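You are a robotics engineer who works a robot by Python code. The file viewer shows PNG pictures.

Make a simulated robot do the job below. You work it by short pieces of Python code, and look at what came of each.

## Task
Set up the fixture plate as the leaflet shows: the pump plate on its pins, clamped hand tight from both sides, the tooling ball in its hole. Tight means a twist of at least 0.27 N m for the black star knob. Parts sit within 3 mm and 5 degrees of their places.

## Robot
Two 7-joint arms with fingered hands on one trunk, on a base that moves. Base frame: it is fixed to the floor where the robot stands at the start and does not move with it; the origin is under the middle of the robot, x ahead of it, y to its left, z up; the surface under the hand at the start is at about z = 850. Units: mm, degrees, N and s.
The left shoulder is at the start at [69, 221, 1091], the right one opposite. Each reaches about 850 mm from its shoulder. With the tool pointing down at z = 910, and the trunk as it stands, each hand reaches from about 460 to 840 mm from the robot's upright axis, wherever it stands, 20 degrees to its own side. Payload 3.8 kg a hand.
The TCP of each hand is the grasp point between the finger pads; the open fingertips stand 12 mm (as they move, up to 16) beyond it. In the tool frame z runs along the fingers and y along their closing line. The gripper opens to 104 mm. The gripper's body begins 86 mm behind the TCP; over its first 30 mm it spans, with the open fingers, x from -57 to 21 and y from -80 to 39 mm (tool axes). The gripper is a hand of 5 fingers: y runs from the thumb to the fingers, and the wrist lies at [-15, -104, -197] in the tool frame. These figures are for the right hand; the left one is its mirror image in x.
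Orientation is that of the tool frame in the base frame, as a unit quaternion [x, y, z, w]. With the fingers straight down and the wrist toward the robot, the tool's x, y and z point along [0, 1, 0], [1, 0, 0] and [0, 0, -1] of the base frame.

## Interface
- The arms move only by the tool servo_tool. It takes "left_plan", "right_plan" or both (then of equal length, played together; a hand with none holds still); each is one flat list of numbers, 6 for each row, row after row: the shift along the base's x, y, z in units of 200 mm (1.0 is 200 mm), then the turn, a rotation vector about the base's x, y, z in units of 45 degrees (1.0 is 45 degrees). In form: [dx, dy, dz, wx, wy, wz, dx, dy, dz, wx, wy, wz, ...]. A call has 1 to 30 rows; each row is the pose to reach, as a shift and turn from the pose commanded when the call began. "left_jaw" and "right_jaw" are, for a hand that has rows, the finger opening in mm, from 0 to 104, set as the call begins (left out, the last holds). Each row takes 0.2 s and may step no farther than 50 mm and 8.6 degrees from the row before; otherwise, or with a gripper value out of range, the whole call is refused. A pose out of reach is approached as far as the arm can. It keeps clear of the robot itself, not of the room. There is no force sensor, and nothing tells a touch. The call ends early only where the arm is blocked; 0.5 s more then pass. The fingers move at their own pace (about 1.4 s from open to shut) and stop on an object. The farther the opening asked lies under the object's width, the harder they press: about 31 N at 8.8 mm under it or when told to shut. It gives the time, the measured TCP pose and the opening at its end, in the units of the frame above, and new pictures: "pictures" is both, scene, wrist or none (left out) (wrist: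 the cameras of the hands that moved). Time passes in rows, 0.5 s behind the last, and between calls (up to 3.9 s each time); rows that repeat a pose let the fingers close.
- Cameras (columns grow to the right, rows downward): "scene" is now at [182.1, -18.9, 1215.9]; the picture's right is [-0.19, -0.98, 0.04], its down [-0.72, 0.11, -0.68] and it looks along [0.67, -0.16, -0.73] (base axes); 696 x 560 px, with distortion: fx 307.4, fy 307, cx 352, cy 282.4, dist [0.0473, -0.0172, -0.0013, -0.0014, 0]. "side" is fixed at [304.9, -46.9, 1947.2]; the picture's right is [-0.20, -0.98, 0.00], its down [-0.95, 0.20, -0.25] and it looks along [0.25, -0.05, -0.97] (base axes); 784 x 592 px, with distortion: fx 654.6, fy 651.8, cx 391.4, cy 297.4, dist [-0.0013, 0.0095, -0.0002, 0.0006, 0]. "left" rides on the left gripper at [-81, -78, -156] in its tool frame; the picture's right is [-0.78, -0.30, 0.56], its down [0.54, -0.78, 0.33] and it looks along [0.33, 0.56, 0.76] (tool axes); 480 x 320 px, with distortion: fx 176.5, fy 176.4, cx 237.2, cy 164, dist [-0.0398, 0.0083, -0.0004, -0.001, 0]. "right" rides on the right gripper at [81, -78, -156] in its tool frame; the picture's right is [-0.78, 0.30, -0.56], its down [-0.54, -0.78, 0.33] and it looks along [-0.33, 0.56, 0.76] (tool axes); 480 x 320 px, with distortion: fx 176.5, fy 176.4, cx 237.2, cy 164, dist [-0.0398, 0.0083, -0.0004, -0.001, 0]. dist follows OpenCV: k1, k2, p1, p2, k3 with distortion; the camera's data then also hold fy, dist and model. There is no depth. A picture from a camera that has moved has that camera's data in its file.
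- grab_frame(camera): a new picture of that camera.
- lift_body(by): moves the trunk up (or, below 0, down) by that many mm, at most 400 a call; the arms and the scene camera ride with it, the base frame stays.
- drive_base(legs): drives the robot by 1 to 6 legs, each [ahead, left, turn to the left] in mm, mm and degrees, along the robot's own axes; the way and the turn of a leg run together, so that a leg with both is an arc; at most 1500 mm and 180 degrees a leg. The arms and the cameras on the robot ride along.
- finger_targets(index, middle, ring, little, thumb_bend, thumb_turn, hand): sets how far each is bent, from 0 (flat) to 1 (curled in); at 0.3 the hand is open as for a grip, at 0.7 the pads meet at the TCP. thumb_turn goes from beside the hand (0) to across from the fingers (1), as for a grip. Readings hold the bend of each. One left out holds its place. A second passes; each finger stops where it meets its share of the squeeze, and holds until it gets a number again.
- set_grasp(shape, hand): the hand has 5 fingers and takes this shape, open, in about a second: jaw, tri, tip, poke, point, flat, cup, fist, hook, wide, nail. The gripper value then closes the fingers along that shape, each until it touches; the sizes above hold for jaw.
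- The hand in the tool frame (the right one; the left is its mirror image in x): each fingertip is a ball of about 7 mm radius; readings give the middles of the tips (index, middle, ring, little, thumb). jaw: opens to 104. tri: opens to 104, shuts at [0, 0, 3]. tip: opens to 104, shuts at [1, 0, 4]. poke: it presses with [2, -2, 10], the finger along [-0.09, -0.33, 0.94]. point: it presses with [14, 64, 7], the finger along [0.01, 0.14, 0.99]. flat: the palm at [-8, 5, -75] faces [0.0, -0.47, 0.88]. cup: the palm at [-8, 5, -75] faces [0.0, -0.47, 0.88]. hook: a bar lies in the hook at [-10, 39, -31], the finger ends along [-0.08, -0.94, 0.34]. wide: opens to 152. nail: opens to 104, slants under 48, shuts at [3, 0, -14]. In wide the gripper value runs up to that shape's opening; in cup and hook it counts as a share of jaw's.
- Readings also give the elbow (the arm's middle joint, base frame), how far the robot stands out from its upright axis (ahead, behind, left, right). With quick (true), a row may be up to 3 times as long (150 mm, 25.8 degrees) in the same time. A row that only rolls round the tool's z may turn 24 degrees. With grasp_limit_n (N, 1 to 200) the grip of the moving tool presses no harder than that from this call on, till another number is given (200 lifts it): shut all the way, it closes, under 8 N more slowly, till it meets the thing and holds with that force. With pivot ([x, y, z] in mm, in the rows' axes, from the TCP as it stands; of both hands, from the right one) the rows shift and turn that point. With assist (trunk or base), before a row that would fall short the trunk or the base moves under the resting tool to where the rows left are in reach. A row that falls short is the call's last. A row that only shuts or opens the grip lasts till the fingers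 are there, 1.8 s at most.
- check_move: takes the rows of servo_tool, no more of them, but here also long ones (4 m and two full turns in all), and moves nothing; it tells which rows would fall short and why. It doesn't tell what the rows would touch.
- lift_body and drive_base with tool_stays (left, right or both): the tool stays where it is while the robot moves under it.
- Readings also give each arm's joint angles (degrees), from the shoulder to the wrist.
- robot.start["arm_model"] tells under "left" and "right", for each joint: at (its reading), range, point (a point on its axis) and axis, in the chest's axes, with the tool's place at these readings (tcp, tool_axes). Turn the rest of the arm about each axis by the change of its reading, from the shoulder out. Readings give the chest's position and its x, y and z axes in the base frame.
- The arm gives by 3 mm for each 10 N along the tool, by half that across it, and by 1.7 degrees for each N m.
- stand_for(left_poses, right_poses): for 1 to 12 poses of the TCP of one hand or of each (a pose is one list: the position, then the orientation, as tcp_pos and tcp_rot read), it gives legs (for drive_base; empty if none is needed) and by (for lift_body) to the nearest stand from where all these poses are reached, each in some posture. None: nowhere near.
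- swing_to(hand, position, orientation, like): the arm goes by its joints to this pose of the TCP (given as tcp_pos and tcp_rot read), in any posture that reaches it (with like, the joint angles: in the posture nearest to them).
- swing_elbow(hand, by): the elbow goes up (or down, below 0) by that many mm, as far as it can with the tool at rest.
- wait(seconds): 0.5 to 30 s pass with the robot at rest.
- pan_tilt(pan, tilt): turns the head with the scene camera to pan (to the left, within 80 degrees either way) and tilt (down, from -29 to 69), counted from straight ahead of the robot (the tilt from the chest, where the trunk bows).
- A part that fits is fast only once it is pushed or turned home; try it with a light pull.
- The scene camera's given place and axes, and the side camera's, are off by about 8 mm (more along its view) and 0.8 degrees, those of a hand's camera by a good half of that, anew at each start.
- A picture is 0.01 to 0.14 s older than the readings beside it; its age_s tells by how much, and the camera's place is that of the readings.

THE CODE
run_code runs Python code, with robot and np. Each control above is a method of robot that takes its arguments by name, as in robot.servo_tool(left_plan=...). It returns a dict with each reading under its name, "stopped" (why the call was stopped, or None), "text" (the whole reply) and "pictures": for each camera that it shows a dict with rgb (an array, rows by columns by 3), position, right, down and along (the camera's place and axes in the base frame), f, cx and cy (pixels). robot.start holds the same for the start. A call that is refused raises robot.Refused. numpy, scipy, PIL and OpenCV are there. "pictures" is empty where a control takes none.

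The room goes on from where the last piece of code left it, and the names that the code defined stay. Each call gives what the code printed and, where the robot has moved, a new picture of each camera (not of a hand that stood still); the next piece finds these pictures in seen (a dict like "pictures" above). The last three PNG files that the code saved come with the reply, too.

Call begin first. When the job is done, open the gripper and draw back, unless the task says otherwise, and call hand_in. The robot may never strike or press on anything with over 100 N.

Request:
begin()

```text
The code runs in /workdir/runs/start0.
clock: 0.0
left_tcp_pos: [588.8, 5.7, 1188.4]
left_tcp_rot: [0.706, 0.708, -0.001, -0.001]
left_opening: 103.7
left_shape: jaw
left_bend: [0.3, 0.3, 0.3, 0.3, 0.3, 0.97]
left_fingertips: [[-5.6, 57.3, 3.1], [10.9, 58.9, 3.9], [28.0, 59.8, 0.2], [43.2, 56.8, -19.3], [0.0, -58.4, 1.9]]
left_joint angles: [107.7, 0.2, -38.6, 68.0, 36.2, -115.2, 39.7]
left_elbow: [357.1, 205.7, 1142.4]
right_tcp_pos: [455.7, -386.3, 1187.5]
right_tcp_rot: [0.707, 0.707, -0.001, -0.001]
right_opening: 103.5
right_shape: jaw
right_bend: [0.3, 0.3, 0.3, 0.3, 0.3, 0.97]
right_fingertips: [[5.8, 57.8, 2.9], [-10.6, 59.4, 4.4], [-28.2, 59.1, 0.6], [-43.4, 56.6, -19.4], [0.2, -58.7, 2.2]]
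right_joint angles: [96.0, 66.4, -26.1, 100.0, 77.2, -115.2, 21.5]
right_elbow: [197.8, -485.0, 1105.0]
trunk travel left (down, up): [-175.0, 281.0]
robot x, y, heading: [0.6, -3.8, -0.0]
stands out: [665.0, 316.0, 300.0, 557.0]
chest position: [29.7, -1.2, 1098.7]
chest axes: [[0.9785, 0.0, -0.2062], [0.0, 1.0, 0.0001], [0.2062, -0.0001, 0.9785]]
head pan, tilt: [-11.2, 35.1]
at 0 s; pictures: scene, right, left, side
```

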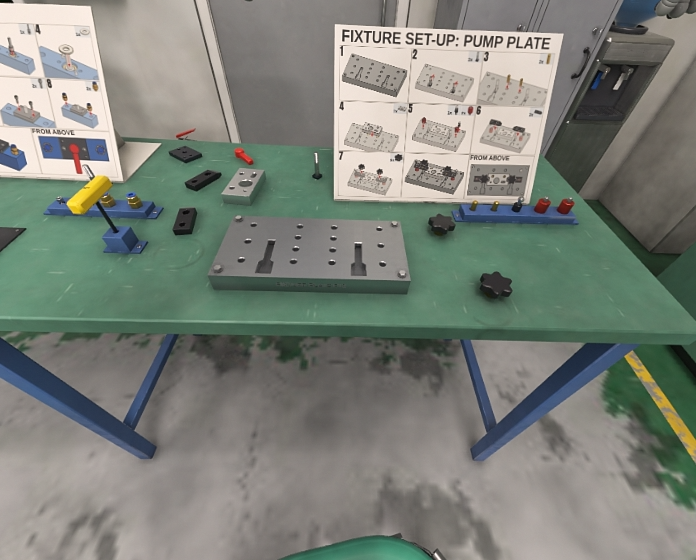

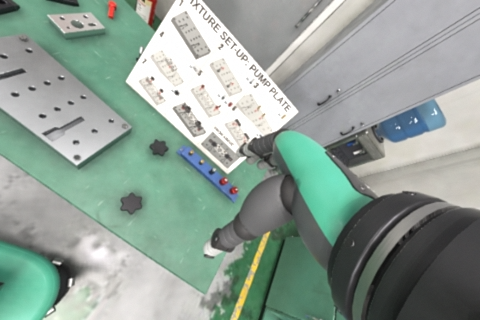

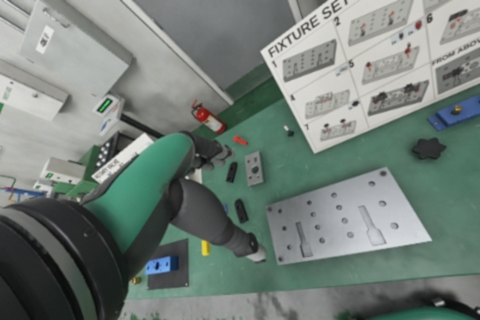

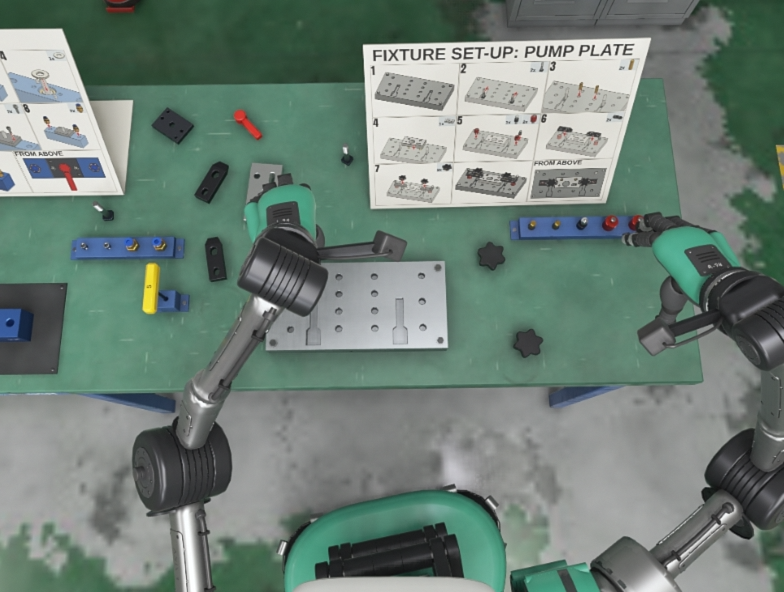

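```python
import cv2, json
from PIL import Image
print(robot.start.keys())
P=robot.start['pictures']
for k,v in P.items():
    print(k,{a:(b if a!='rgb' else b.shape) for a,b in v.items()})
def crop(img,x0,y0,x1,y1,s,name):
    c=img[y0:y1,x0:x1]
    c=cv2.resize(c,None,fx=s,fy=s,interpolation=cv2.INTER_CUBIC)
    Image.fromarray(c).save(name)
crop(P['side']['rgb'],355,30,660,215,4,'a.png')
crop(P['scene']['rgb'],325,15,575,210,5,'b.png')
print(robot.start['arm_model'])
```

```text
dict_keys(['stopped', 'text', 'clock', 'left_tcp_pos', 'left_tcp_rot', 'left_opening', 'left_shape', 'left_bend', 'left_fingertips', 'left_joint angles', 'left_elbow', 'right_tcp_pos', 'right_tcp_rot', 'right_opening', 'right_shape', 'right_bend', 'right_fingertips', 'right_joint angles', 'right_elbow', 'trunk travel left (down, up)', 'robot x, y, heading', 'stands out', 'chest position', 'chest axes', 'head pan, tilt', 'pictures', 'arm_model'])
scene {'position': array([ 182.1,  -18.9, 1215.9]), 'right': array([-0.1903, -0.9809,  0.04  ]), 'down': array([-0.7211,  0.112 , -0.6837]), 'along': array([ 0.6662, -0.159 , -0.7287]), 'f': 307.4, 'cx': 352.0, 'cy': 282.4, 'fy': 307.0, 'dist': array([ 0.0473, -0.0172, -0.0013, -0.0014,  0.    ]), 'model': 'radial', 'age_s': 0.042, 'rgb': (560, 696, 3)}
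right {'position': array([ 378.4, -303.8, 1342.6]), 'right': array([ 0.2965, -0.776 ,  0.5567]), 'down': array([-0.7766, -0.5352, -0.3324]), 'along': array([ 0.5558, -0.3338, -0.7614]), 'f': 176.5, 'cx': 237.2, 'cy': 164.0, 'fy': 176.4, 'dist': array([-0.0398,  0.0083, -0.0004, -0.001 ,  0.    ]), 'model': 'radial', 'age_s': 0.042, 'rgb': (320, 480, 3)}
left {'position': array([ 511.3,  -74.4, 1345. ]), 'right': array([-0.2972, -0.7763, -0.5559]), 'down': array([-0.7775,  0.5347, -0.3309]), 'along': array([ 0.5541,  0.3339, -0.7626]), 'f': 176.5, 'cx': 237.2, 'cy': 164.0, 'fy': 176.4, 'dist': array([-0.0398,  0.0083, -0.0004, -0.001 ,  0.    ]), 'model': 'radial', 'age_s': 0.032, 'rgb': (320, 480, 3)}
side {'position': array([ 304.9,  -46.9, 1947.2]), 'right': array([-0.2014, -0.9795,  0.    ]), 'down': array([-0.948 ,  0.195 , -0.2516]), 'along': array([ 0.2465, -0.0507, -0.9678]), 'f': 654.6, 'cx': 391.4, 'cy': 297.4, 'fy': 651.8, 'dist': array([-0.0013,  0.0095, -0.0002,  0.0006,  0.    ]), 'model': 'radial', 'age_s': 0.048, 'rgb': (592, 784, 3)}
{'left': {'at': [107.68, 0.18, -38.59, 67.97, 36.21, -115.17, 39.66], 'range': [[-66.0, 170.0], [-23.0, 147.0], [-147.0, 147.0], [2.0, 144.0], [-164.0, 164.0], [-115.0, 115.0], [-172.0, 172.0]], 'point': [[39.6, 152.2, 0.2], [39.6, 221.2, 0.2], [123.1, 221.5, 26.8], [310.8, 203.7, 111.0], [354.2, 150.1, 195.5], [385.1, 21.5, 375.0], [426.6, 21.5, 338.8]], 'axis': [[0.0, -1.0, 0.0001], [-0.304, 0.0001, 0.9527], [-0.9527, -0.0031, -0.304], [0.1919, -0.7817, -0.5934], [-0.1389, 0.577, -0.8049], [-0.4192, -0.7706, -0.4801], [-0.753, -0.0004, 0.658]], 'slides': [False, False, False, False, False, False, False], 'tcp': [527.9, 6.5, 203.4], 'tool_axes': [[-0.001, 1.0, -0.0006], [0.9787, 0.0011, 0.2053], [0.2053, -0.0004, -0.9787]]},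 'right': {'at': [96.02, 66.44, -26.13, 100.01, 77.2, -115.17, 21.54], 'range': [[-66.0, 170.0], [-23.0, 147.0], [-147.0, 147.0], [2.0, 144.0], [-164.0, 164.0], [-115.0, 115.0], [-172.0, 172.0]], 'point': [[39.6, -152.0, 0.2], [39.6, -221.0, 0.2], [74.4, -301.3, 3.9], [164.7, -483.5, 40.2], [202.4, -474.3, 142.1], [254.4, -400.1, 345.9], [295.8, -400.1, 309.7]], 'axis': [[0.0, -1.0, 0.0001], [0.1051, -0.0001, -0.9945], [0.3974, -0.9167, 0.0421], [-0.8648, -0.3588, 0.3514], [0.2333, 0.3327, 0.9137], [0.2421, -0.9299, 0.2768], [0.7532, 0.0003, -0.6578]], 'slides': [False, False, False, False, False, False, False], 'tcp': [397.2, -385.1, 174.3], 'tool_axes': [[-0.0007, 1.0, -0.0003], [0.9786, 0.0007, 0.2056], [0.2056, -0.0002, -0.9786]]}}
at 0 s; pictures: a.png, b.png
```

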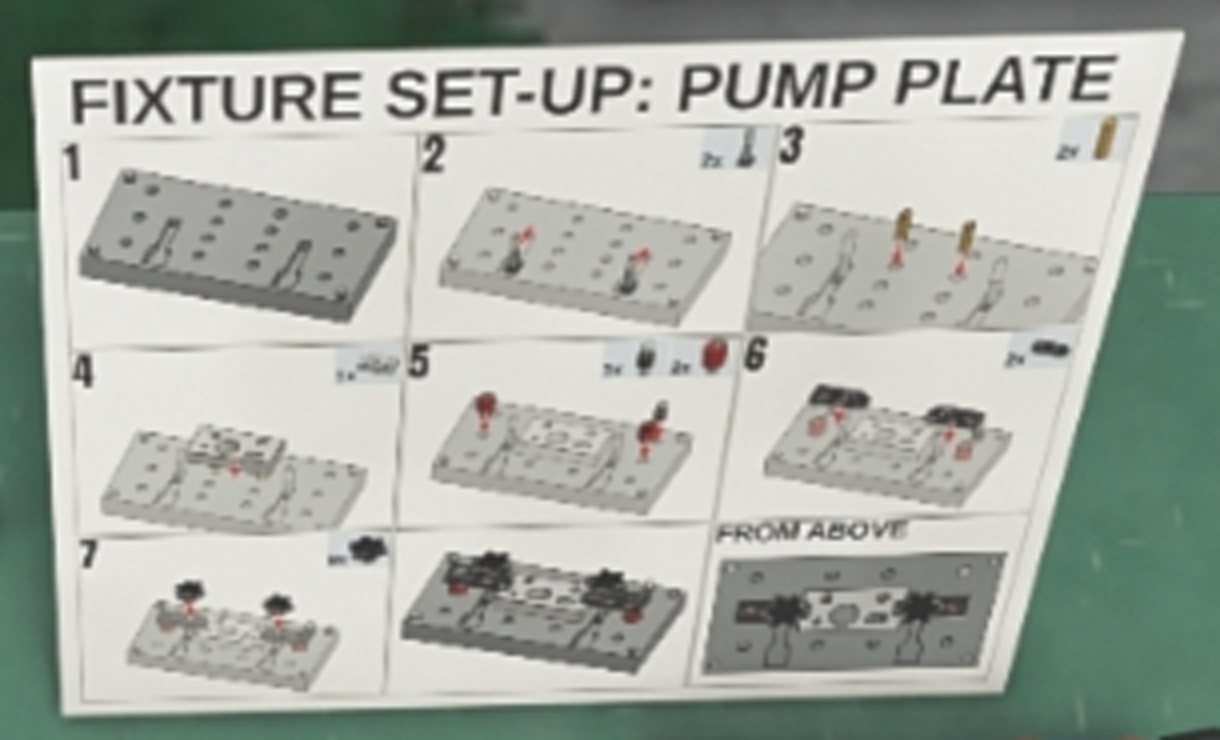

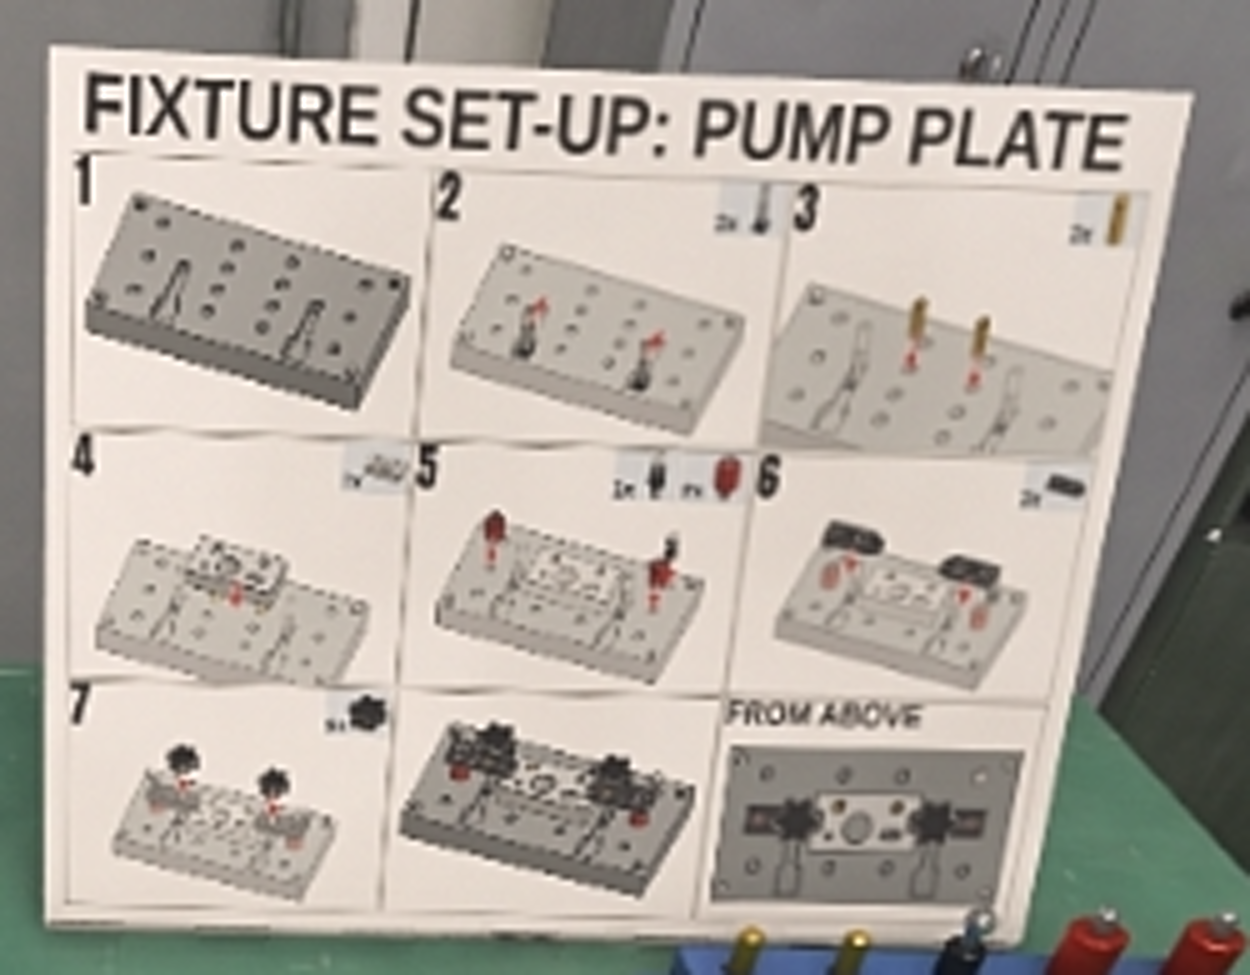

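```python
crop(P['side']['rgb'],60,90,380,320,4,'a.png')
crop(P['scene']['rgb'],140,115,420,305,4,'b.png')
crop(P['scene']['rgb'],400,180,600,310,6,'c.png')
```

```text
at 0 s; pictures: a.png, b.png, c.png
```

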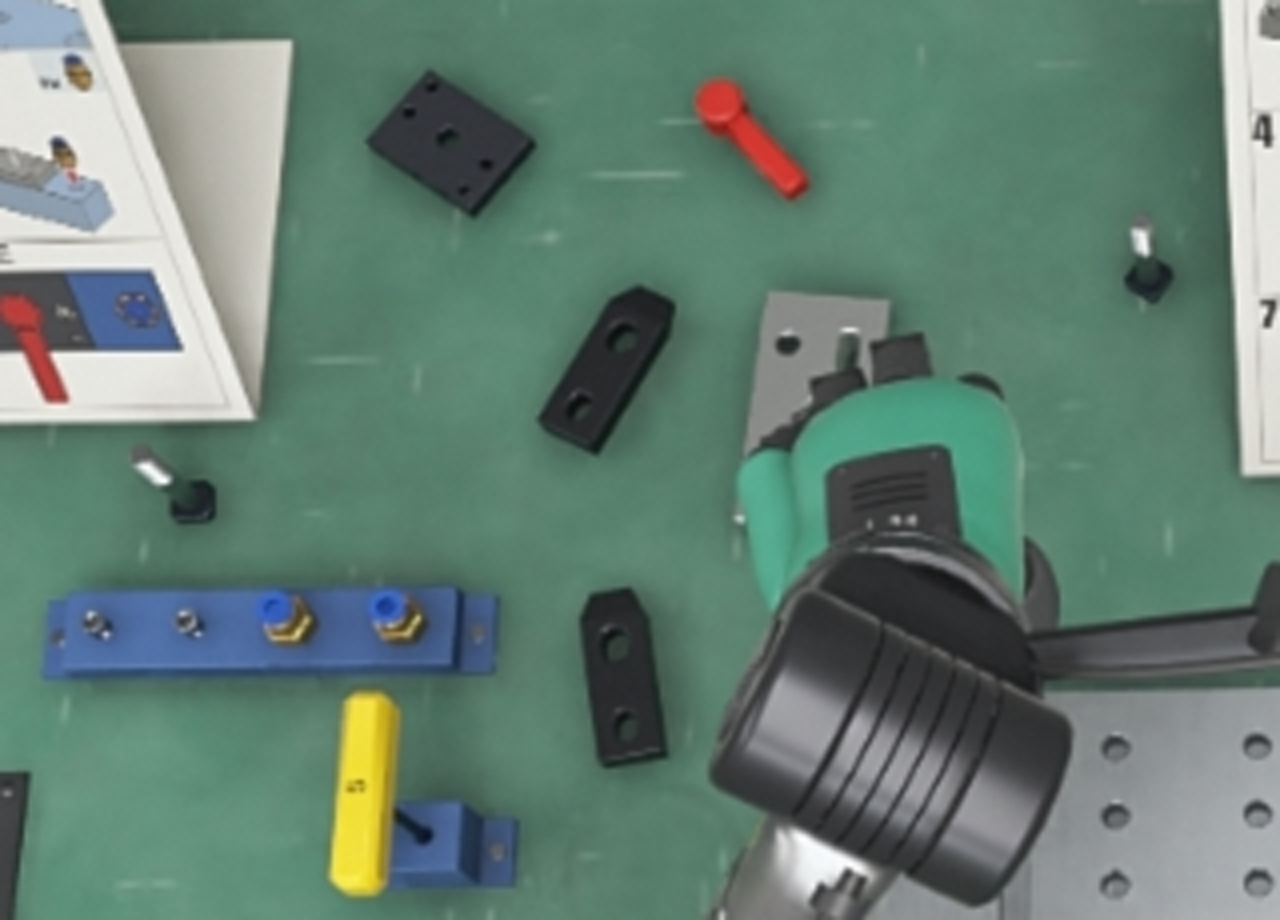

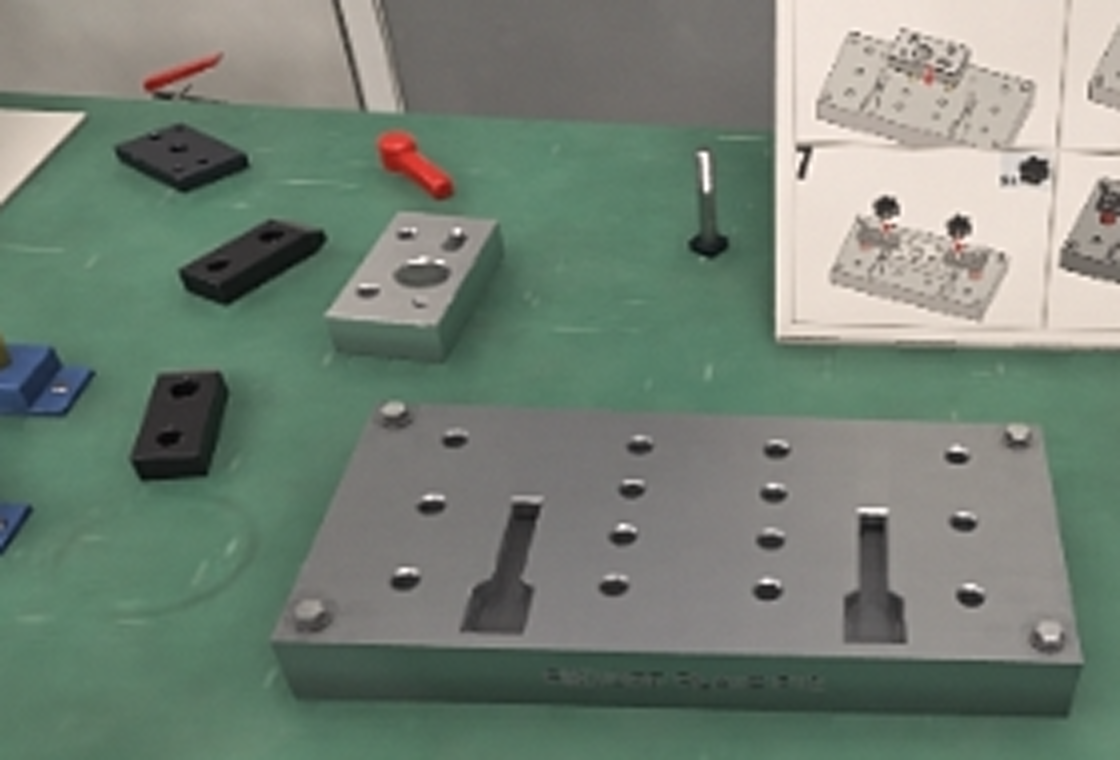

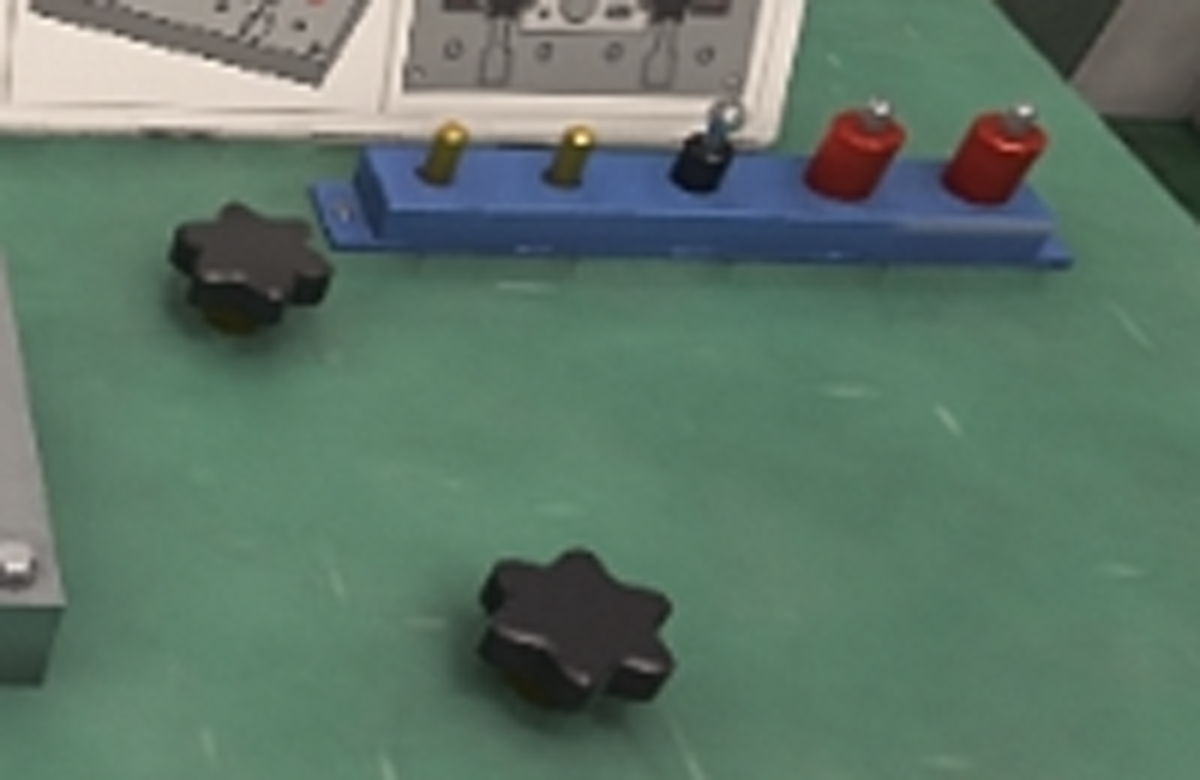

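```python
from scipy.spatial.transform import Rotation as Rot
from scipy.optimize import least_squares
np.set_printoptions(precision=2,suppress=True,linewidth=160)
def Kof(c): return np.array([[c['f'],0,c['cx']],[0,c.get('fy',c['f']),c['cy']],[0,0,1.]])
def Rof(c):
    R=np.array([c['right'],c['down'],c['along']],float).T
    u,s,vt=np.linalg.svd(R); return u@vt
def ray(c,uv):
    uv=np.array(uv,float).reshape(-1,1,2)
    n=cv2.undistortPointsIter(uv,Kof(c),np.array(c['dist'],float),None,None,(3,50,1e-9)).reshape(-1,2)
    d=np.c_[n,np.ones(len(n))]@Rof(c).T
    d/=np.linalg.norm(d,axis=1)[:,None]
    return d if len(d)>1 else d[0]
def proj(c,X):
    X=np.array(X,float).reshape(-1,3)
    Y=(X-c['position'])@Rof(c)
    p,_=cv2.projectPoints(Y,np.zeros(3),np.zeros(3),Kof(c),np.array(c['dist'],float))
    p=p.reshape(-1,2); return p if len(p)>1 else p[0]
def onz(c,uv,z):
    d=np.atleast_2d(ray(c,uv)); t=(z-c['position'][2])/d[:,2]
    X=c['position']+d*t[:,None]; return X if len(X)>1 else X[0]
def tri(obs):
    A=np.zeros((3,3));b=np.zeros(3)
    for c,uv in obs:
        d=ray(c,uv);M=np.eye(3)-np.outer(d,d);A+=M;b+=M@c['position']
    X=np.linalg.solve(A,b)
    return X,[float(np.round(np.linalg.norm(proj(c,X)-uv),2)) for c,uv in obs]
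sc,sd=P['scene'],P['side']
for n,a,b in [('cornerFR',(140+1081/4,115+662/4),(448,348)),('cornerBR',(140+1040/4,115+425/4),(445,261)),('holeBR',(140+957/4,115+455/4),(421,275)),('holeFR',(140+970/4,115+595/4),(422,327)),('knob1',(400+250/6,180+250/6),(491,255)),('knob2',(400+578/6,180+615/6),(528,343)),('bolt top',(140+705/4,115+153/4),(345.3,145)),('pin1',(475,202),(532,224)),('sup2',(570.5,198.5),(637,221))]:
    print(n,tri([(sc,a),(sd,b)]))
for n,b in [('bolt2',(108,215)),('clampA',(216,260)),('clampB',(212,182)),('pump',(264,185)),('leafL',(370,208)),('leafR',(606,203)),('edge',(300,390)),('edge',(700,384))]:
    print(n,onz(sd,b,850))
print(tri([(sc,(335,25)),(sd,(363,45))]),tri([(sc,(563,34)),(sd,(651,38))]))
```

```text
cornerFR (array([ 471.35, -175.99,  889.26]), [0.2, 0.18])
cornerBR (array([ 618.98, -205.18,  887.35]), [0.45, 0.48])
holeBR (array([ 602.52, -160.92,  887.65]), [1.03, 1.07])
holeFR (array([ 514.08, -143.34,  888.28]), [1.16, 1.09])
knob1 (array([ 615.37, -285.8 ,  880.9 ]), [0.58, 0.61])
knob2 (array([ 453.91, -308.3 ,  881.67]), [0.39, 0.33])
bolt top (array([854.53, -80.02, 910.88]), [0.95, 1.19])
pin1 (array([ 651.9 , -365.71,  892.82]), [0.84, 0.91])
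sup2 (array([ 615.68, -536.83,  907.59]), [1.41, 1.4])
bolt2 [836.59 362.19 850.  ]
clampA [713.31 184.1  850.  ]
clampB [862.94 171.02 850.  ]
pump [838.04  79.39 850.  ]
leafL [ 755.25 -100.26  850.  ]
leafR [ 679.14 -517.87  850.  ]
edge [457.84  77.56 850.  ]
edge [ 333.07 -579.56  850.  ]
(array([ 897.06, -128.75, 1118.33]), [1.28, 1.57]) (array([ 822.57, -540.06, 1119.47]), [0.76, 0.87])
at 0 s; pictures: none, as the robot has not moved
```

```python
S=dict(robot.start)
def upd(r):
    global S
    S={**S,**{k:v for k,v in r.items() if k!='pictures'}}
    return r
def pos(h): return np.array(S[h+'_tcp_pos'],float)
def rot(h): return Rot.from_quat(S[h+'_tcp_rot'])
R0=Rot.from_matrix(np.array([[0,1,0],[1,0,0],[0,0,-1.]]).T)
def Rz(a): return Rot.from_euler('z',a,degrees=True)
def Rd(yaw=0,pitch=0,roll=0):
    # yaw about base z; pitch>0: fingers lean forward (away from wrist); roll about the heading axis
    return Rz(yaw)*Rot.from_euler('x',roll,degrees=True)*Rot.from_euler('y',-pitch,degrees=True)*R0
def ypr(R):
    a=(R*R0.inv()).as_euler('ZXY',degrees=True); return np.array([a[0],-a[2],a[1]])
CMD={h:[pos(h),rot(h)] for h in('left','right')}
def rows_to(p0,r0,way,step=40,astep=7.5):
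    rows=[];pp,rp=p0,r0
    for w in way:
        p,r=np.array(w[0],float),(w[1] if w[1] is not None else rp)
        st=w[2] if len(w)>2 else step
        dv=(r*rp.inv()).as_rotvec()
        n=max(1,int(np.ceil(max(np.linalg.norm(p-pp)/st,np.degrees(np.linalg.norm(dv))/astep)-1e-6)))
        for i in range(1,n+1):
            rows.append((pp+(p-pp)*i/n,Rot.from_rotvec(dv*i/n)*rp))
        pp,rp=p,r
    return rows
def flat(rows,p0,r0):
    out=[]
    for p,r in rows: out+=list((p-p0)/200)+list(np.degrees((r*r0.inv()).as_rotvec())/45)
    return [float(x) for x in out]
def chk(h,p,r):
    return robot.check_move(**{h+'_plan':flat([(np.array(p,float),r)],*CMD[h])})
r=chk('left',[836,362,910],Rd(0));print({k:v for k,v in r.items() if k!='pictures'})
for h,p,y in [('left',[863,171,865],-40),('left',[820,80,875],-20),('left',[850,-80,905],-20),('left',[560,45,905],-11),('left',[530,-130,905],-11),('right',[530,-130,905],-11),('right',[560,45,905],-11),('right',[616,-537,905],-11),('right',[454,-308,880],-11)]:
    print(h,p,y,chk(h,p,Rd(y))['text'])
```

```text
{'stopped': None, 'text': 'left hand would fall short: row 1 (row 1: the arm is stretched; short by 102.0 mm and 0.0 degrees; no clear posture reaches the last pose from here; it does with the base 100.0 mm ahead and 0.0 to the left and the trunk moved by -150.0; with assist the robot looks for a place from which the rows are in reach)\nleft fingertips at the last pose, as now bent (base frame): [[894.0, 357.0, 908.0], [895.0, 374.0, 907.0], [896.0, 391.0, 911.0], [893.0, 406.0, 930.0], [777.0, 363.0, 909.0]]', 'left hand would fall short': 'row 1 (row 1: the arm is stretched; short by 102.0 mm and 0.0 degrees; no clear posture reaches the last pose from here; it does with the base 100.0 mm ahead and 0.0 to the left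 and the trunk moved by -150.0; with assist the robot looks for a place from which the rows are in reach)', 'left fingertips at the last pose, as now bent (base frame)': [[894.0, 357.0, 908.0], [895.0, 374.0, 907.0], [896.0, 391.0, 911.0], [893.0, 406.0, 930.0], [777.0, 363.0, 909.0]]}
left [863, 171, 865] -40 left hand would fall short: row 1 (row 1: the arm is stretched; short by 148.0 mm and 13.0 degrees; no clear posture reaches the last pose from here; it does with the base 100.0 mm ahead and 0.0 to the left and the trunk moved by -150.0; with assist the robot looks for a place from which the rows are in reach)
left fingertips at the last pose, as now bent (base frame): [[903.0, 130.0, 863.0], [915.0, 142.0, 862.0], [927.0, 154.0, 866.0], [934.0, 168.0, 885.0], [818.0, 210.0, 864.0]]
left [820, 80, 875] -20 left hand would fall short: row 1 (row 1: the arm is stretched; short by 73.0 mm and 4.0 degrees; the last pose is in reach with the trunk moved by -150.0 mm; with assist the robot looks for a place from which the rows are in reach)
left fingertips at the last pose, as now bent (base frame): [[872.0, 55.0, 873.0], [879.0, 71.0, 872.0], [886.0, 86.0, 876.0], [888.0, 101.0, 895.0], [764.0, 101.0, 874.0]]
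left [850, -80, 905] -20 left hand would fall short: row 1 (row 1: the arm is stretched; short by 178.0 mm and 10.0 degrees; no clear posture reaches the last pose from here; it does with the base 200.0 mm ahead and 0.0 to the left; with assist the robot looks for a place from which the rows are in reach)
left fingertips at the last pose, as now bent (base frame): [[902.0, -105.0, 903.0], [909.0, -89.0, 902.0], [916.0, -74.0, 906.0], [918.0, -59.0, 925.0], [794.0, -59.0, 904.0]]
left [560, 45, 905] -11 every row is in reach
left fingertips at the last pose, as now bent (base frame): [[616.0, 29.0, 903.0], [620.0, 45.0, 902.0], [624.0, 62.0, 906.0], [624.0, 77.0, 925.0], [502.0, 57.0, 904.0]]
left [530, -130, 905] -11 every row is in reach
left fingertips at the last pose, as now bent (base frame): [[586.0, -146.0, 903.0], [590.0, -130.0, 902.0], [594.0, -113.0, 906.0], [594.0, -98.0, 925.0], [472.0, -118.0, 904.0]]
right [530, -130, 905] -11 every row is in reach
right fingertips at the last pose, as now bent (base frame): [[587.0, -134.0, 903.0], [585.0, -151.0, 902.0], [582.0, -168.0, 906.0], [577.0, -182.0, 925.0], [471.0, -118.0, 903.0]]
right [560, 45, 905] -11 every row is in reach
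right fingertips at the last pose, as now bent (base frame): [[617.0, 41.0, 903.0], [615.0, 24.0, 902.0], [612.0, 7.0, 906.0], [607.0, -7.0, 925.0], [501.0, 57.0, 903.0]]
right [616, -537, 905] -11 every row is in reach
right fingertips at the last pose, as now bent (base frame): [[673.0, -541.0, 903.0], [671.0, -558.0, 902.0], [668.0, -575.0, 906.0], [663.0, -589.0, 925.0], [557.0, -525.0, 903.0]]
right [454, -308, 880] -11 every row is in reach
right fingertips at the last pose, as now bent (base frame): [[511.0, -312.0, 878.0], [509.0, -329.0, 877.0], [506.0, -346.0, 881.0], [501.0, -360.0, 900.0], [395.0, -296.0, 878.0]]
at 0 s; pictures: scene, side
```

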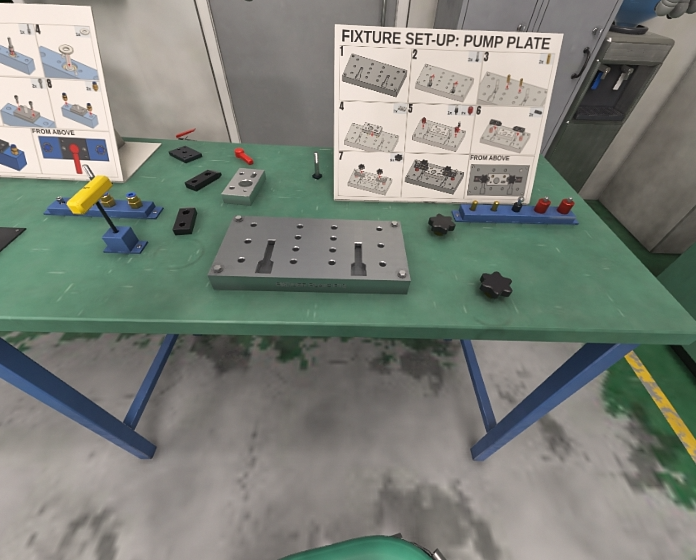

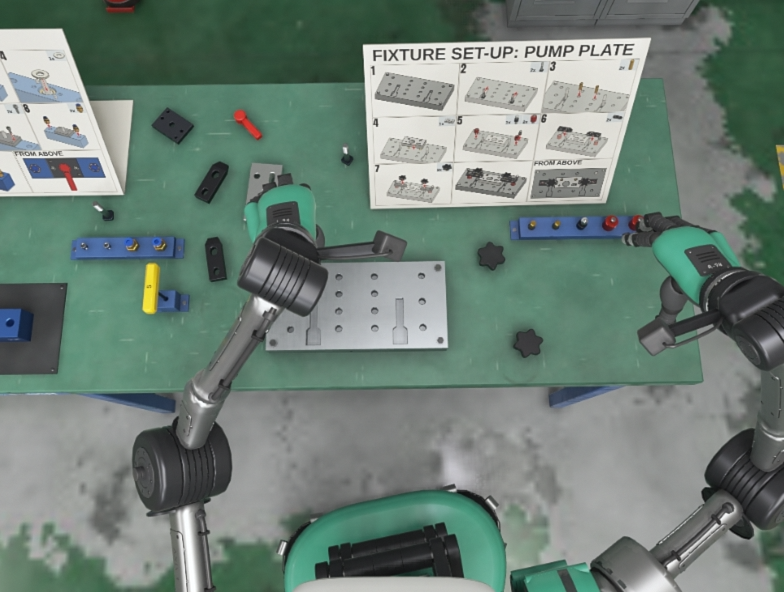

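```python
def sync(h=None):
    for k in ([h] if h else ['left','right']): CMD[k]=[pos(k),rot(k)]
def st(h): return f"{h} {pos(h)} ypr {ypr(rot(h))} open {S[h+'_opening']} cmd-err {pos(h)-CMD[h][0]} {np.degrees((rot(h)*CMD[h][1].inv()).as_rotvec())} q {S[h+'_joint angles']}"
r=upd(robot.lift_body(by=-120));print(r['text'])
sync()
r=upd(robot.pan_tilt(pan=0,tilt=25));print(r['pictures']['scene']['position'])
```

```text
clock: 2.1
left_tcp_pos: [585.9, 6.9, 1072.2]
left_tcp_rot: [0.706, 0.708, 0.002, 0.001]
left_opening: 103.7
left_shape: jaw
left_bend: [0.3, 0.3, 0.3, 0.3, 0.3, 0.97]
left_fingertips: [[-5.6, 57.3, 3.1], [10.9, 58.9, 3.9], [28.0, 59.8, 0.2], [43.2, 56.8, -19.3], [0.0, -58.4, 1.9]]
left_joint angles: [130.3, 9.8, -52.7, 76.8, 59.6, -115.3, 53.2]
left_elbow: [395.9, 251.3, 1042.8]
right_tcp_pos: [452.9, -385.1, 1069.4]
right_tcp_rot: [0.707, 0.707, -0.001, 0.0]
right_opening: 103.5
right_shape: jaw
right_bend: [0.3, 0.3, 0.3, 0.3, 0.3, 0.97]
right_fingertips: [[5.8, 57.8, 2.9], [-10.6, 59.4, 4.4], [-28.2, 59.1, 0.6], [-43.4, 56.6, -19.4], [0.2, -58.7, 2.2]]
right_joint angles: [125.1, 75.3, -40.3, 103.4, 89.3, -115.5, 25.0]
right_elbow: [210.5, -501.2, 986.3]
trunk travel left (down, up): [-55.0, 401.0]
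robot x, y, heading: [0.3, -3.8, -0.0]
stands out: [663.0, 316.0, 325.0, 568.0]
chest position: [85.5, -0.3, 960.9]
chest axes: [[0.9155, -0.0001, -0.4023], [0.0001, 1.0, 0.0], [0.4023, 0.0, 0.9155]]
head pan, tilt: [-11.2, 35.1]
[ 273.9   -0.1 1056.4]
at 3 s; pictures: scene, right, left, side
```

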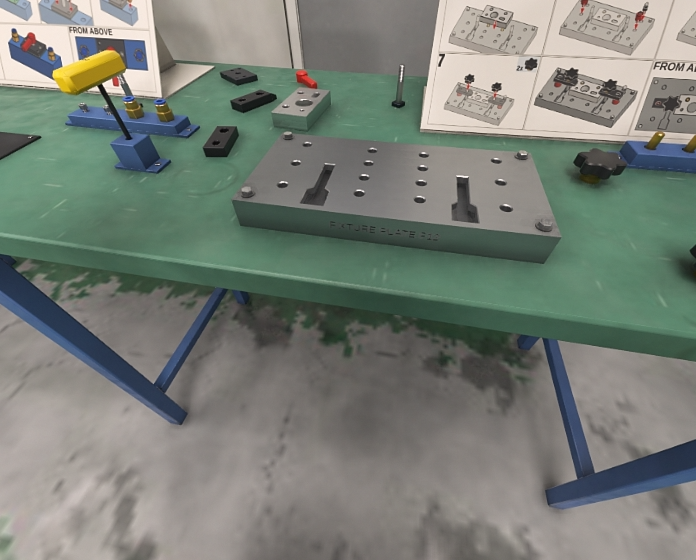

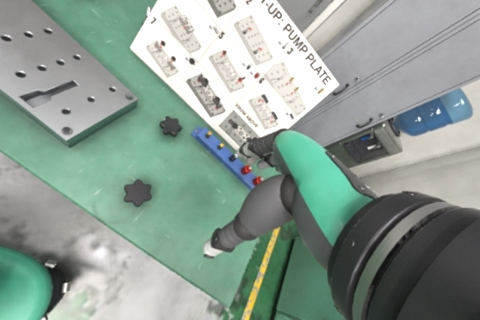

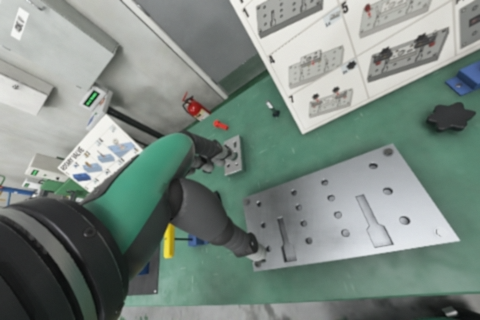

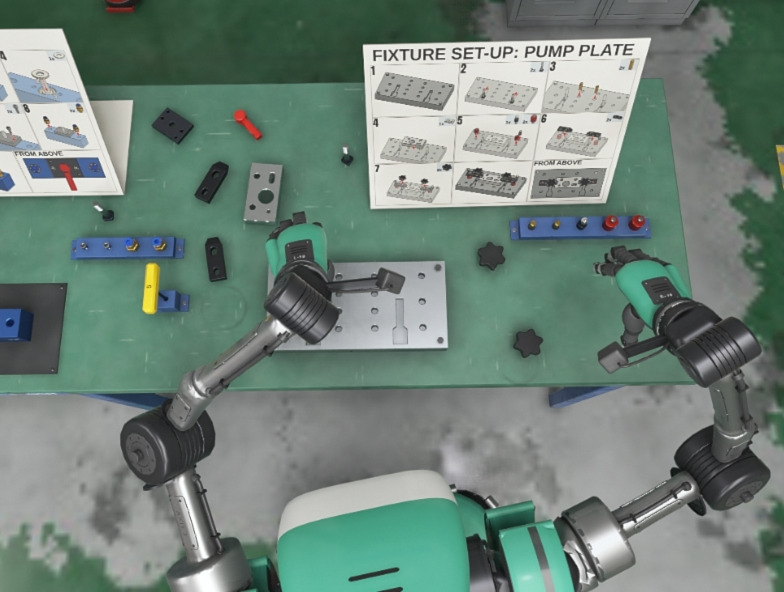

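```python
LF=[]
for pan,tilt in [(-30,-15),(-9,-12),(-12,5),(-55,-12),(-52,2),(-30,8),(-6,-22),(-20,-25)]:
    r=upd(robot.pan_tilt(pan=pan,tilt=tilt)); LF.append(r['pictures']['scene'])
A=np.array([897,-129,1118.]);B=np.array([823,-540,1119.]);C=np.array([755,-100,853.])
def planeview(c,O,ex,ey,W,H,s,interp=cv2.INTER_CUBIC):
    g=np.stack(np.meshgrid(np.arange(int(W*s))/s,np.arange(int(H*s))/s),-1)
    X=O+g[...,:1]*ex+g[...,1:]*ey
    uv=fproj(c,X.reshape(-1,3)).reshape(g.shape).astype(np.float32)
    im=cv2.remap(c['rgb'],uv[...,0],uv[...,1],interp)
    m=(uv[...,0]>1)&(uv[...,1]>1)&(uv[...,0]<c['rgb'].shape[1]-2)&(uv[...,1]<c['rgb'].shape[0]-2)
    return im,m
def fproj(c,X):
    Y=(np.atleast_2d(X)-c['position'])@Rof(c); z=np.maximum(Y[:,2],1e-3)
    x=np.clip(Y[:,0]/z,-3,3);y=np.clip(Y[:,1]/z,-3,3);k1,k2,p1,p2,k3=c['dist'];r2=x*x+y*y
    rr=np.minimum(r2,3.2)
    f=1+k1*rr+k2*rr*rr
    return np.c_[c['f']*(x*f+2*p1*x*y+p2*(r2+2*x*x))+c['cx'],c.get('fy',c['f'])*(y*f+p1*(r2+2*y*y)+2*p2*x*y)+c['cy']]
ex=(B-A)/np.linalg.norm(B-A);ey=(C-A);ey-=ex*(ey@ex);ey/=np.linalg.norm(ey)
ims=[planeview(c,A-10*ex-10*ey,ex,ey,440,330,3) for c in LF]
ref=cv2.cvtColor(ims[0][0],cv2.COLOR_RGB2GRAY).astype(np.float32)
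acc=np.zeros(ims[0][0].shape);wt=np.zeros(ref.shape)
for im,m in ims:
    g=cv2.cvtColor(im,cv2.COLOR_RGB2GRAY).astype(np.float32);Wm=np.eye(3,dtype=np.float32)
    try:
        cc,Wm=cv2.findTransformECC(ref,g,Wm,cv2.MOTION_HOMOGRAPHY,(3,60,1e-6),m.astype(np.uint8),5)
    except Exception as e: print('fail');continue
    print(cc,m.mean())
    f=cv2.INTER_LINEAR|cv2.WARP_INVERSE_MAP
    mm=cv2.warpPerspective(m.astype(np.float32),Wm,ref.shape[::-1],flags=f)
    acc+=cv2.warpPerspective(im,Wm,ref.shape[::-1],flags=f)*mm[...,None];wt+=mm
L=acc/np.maximum(wt,1e-3)[...,None]
L=np.clip(L+1.2*(L-cv2.GaussianBlur(L,(0,0),3)),0,255).astype(np.uint8)
Image.fromarray(L).save('a.png')
```

```text
1.000000003316564 1.0
0.9712508057932369 1.0
0.9674550885384913 1.0
0.9676243818142346 0.9181404958677686
0.9654560783959055 0.9551629935720845
0.968350895495192 1.0
0.9707668001697548 1.0
0.9744037192625128 1.0
at 14 s; pictures: scene, side, a.png
```

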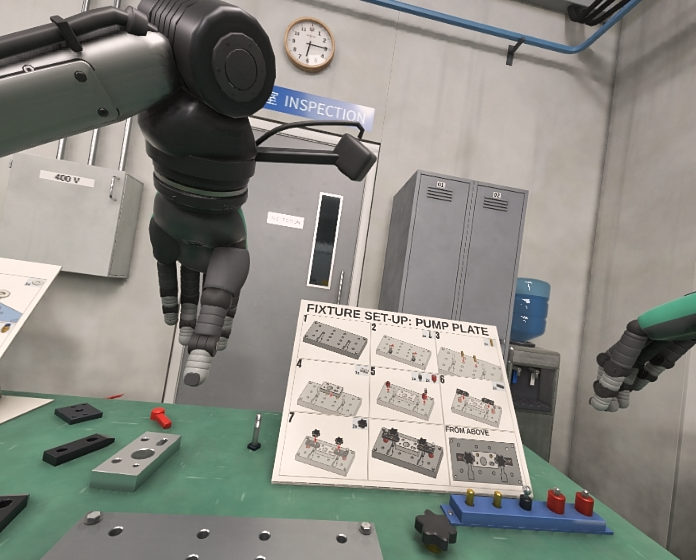

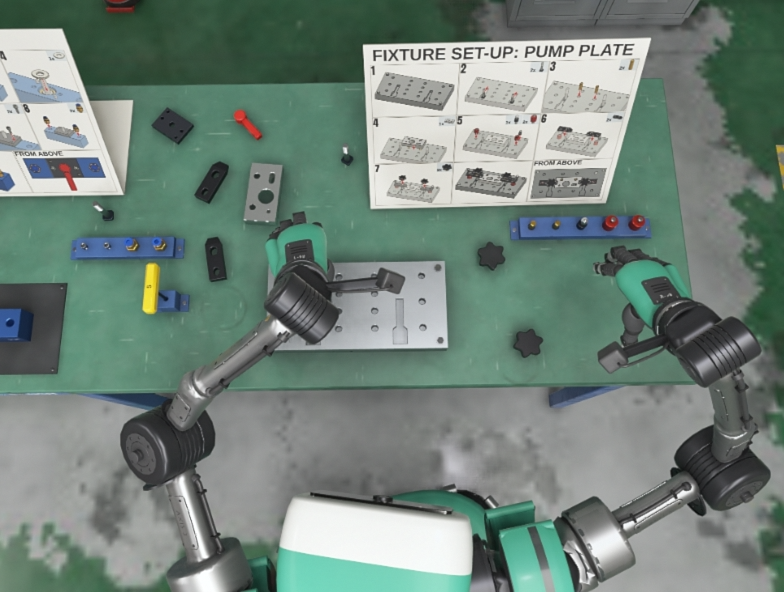

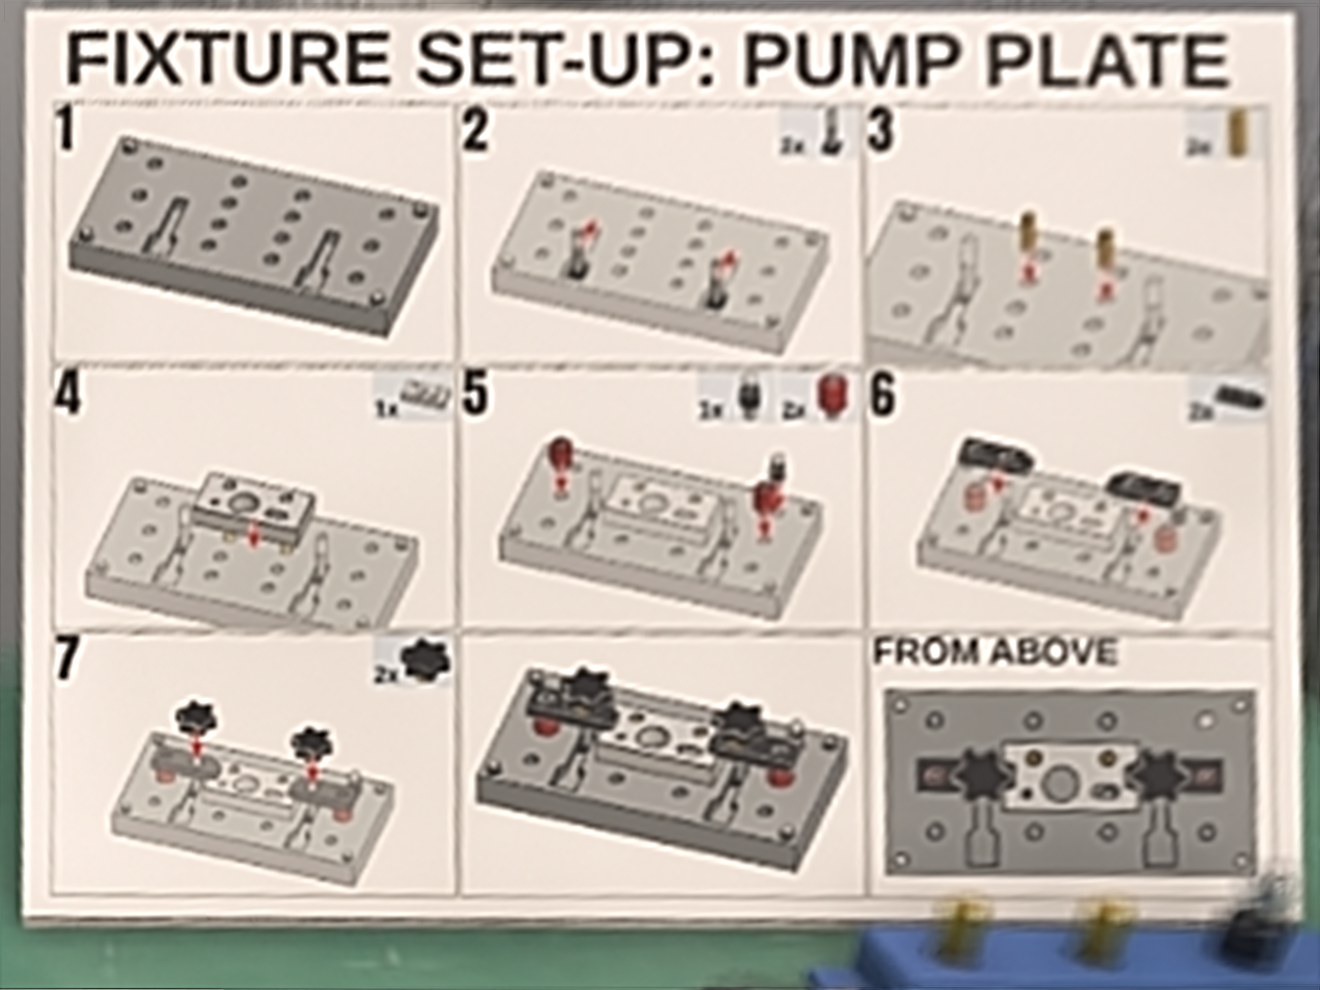

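```python
def go(h,way,jaw=None,step=40,astep=7.5,hold=0,pics=None,quiet=False,**kw):
    if not isinstance(way,list) or np.isscalar(way[0]): way=[way]
    way=[w if isinstance(w,tuple) else (w,None) for w in way]
    rows=rows_to(*CMD[h],way,step,astep); rows+=[rows[-1]]*hold
    while rows:
        ch,rows=rows[:30],rows[30:]
        a={h+'_plan':flat(ch,*CMD[h])}
        if jaw is not None: a[h+'_jaw']=float(jaw); jaw=None
        if pics and not rows: a['pictures']=pics
        r=upd(robot.servo_tool(**a,**kw))
        CMD[h]=[ch[-1][0].copy(),ch[-1][1]]
        odd=[k for k in r if k not in robot.start and k not in('text',)]
        if r['stopped'] or odd:
            print('!!',r['stopped'],{k:r[k] for k in odd}); print(st(h))
            if r['stopped'] or np.linalg.norm(pos(h)-CMD[h][0])>8:
                sync(h); raise RuntimeError('stopped')
    if not quiet: print(st(h))
    return r
def snap(cam):
    r=upd(robot.grab_frame(camera=cam)); c=dict(r['pictures'][cam]); c['cam']=cam
    c['S']={k:v for k,v in S.items() if k not in('pictures','text','arm_model')}
    return c
CAL=[]
upd(robot.pan_tilt(pan=-8,tilt=12))
CAL.append(snap('left'))
go('left',([560,110,1000],Rd(-20)));CAL.append(snap('left'))
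go('right',([520,-230,1000],Rd(10)));CAL.append(snap('right'))
CAL.append(snap('scene'));CAL.append(snap('side'))
print(S['chest position'])
```

```text
!! None {"left joints allow a turn about the tool's z of": [110.0, -110.0]}
left [561.2 110.  996.1] ypr [-19.95  -0.16  -0.03] open 103.7 cmd-err [ 1.2  0.  -3.9] [0.03 0.16 0.05] q [122.6, 41.5, -57.2, 103.5, 80.9, -98.5, 39.3]
left [561.2 110.  996.1] ypr [-19.95  -0.16  -0.03] open 103.7 cmd-err [ 1.2  0.  -3.9] [0.03 0.16 0.05] q [122.6, 41.5, -57.2, 103.5, 80.9, -98.5, 39.3]
!! None {"right joints allow a turn about the tool's z of": [70.0, -110.0]}
right [ 521.6 -230.6 1000. ] ypr [ 9.98 -0.07  0.09] open 103.8 cmd-err [ 1.6 -0.6  0. ] [ 0.07  0.09 -0.02] q [115.8, 60.8, -46.6, 113.5, 84.3, -103.3, 38.1]
right [ 521.6 -230.6 1000. ] ypr [ 9.98 -0.07  0.09] open 103.8 cmd-err [ 1.6 -0.6  0. ] [ 0.07  0.09 -0.02] q [115.8, 60.8, -46.6, 113.5, 84.3, -103.3, 38.1]
[84.0, -0.5, 963.2]
at 19 s; pictures: scene, right, left, side
```

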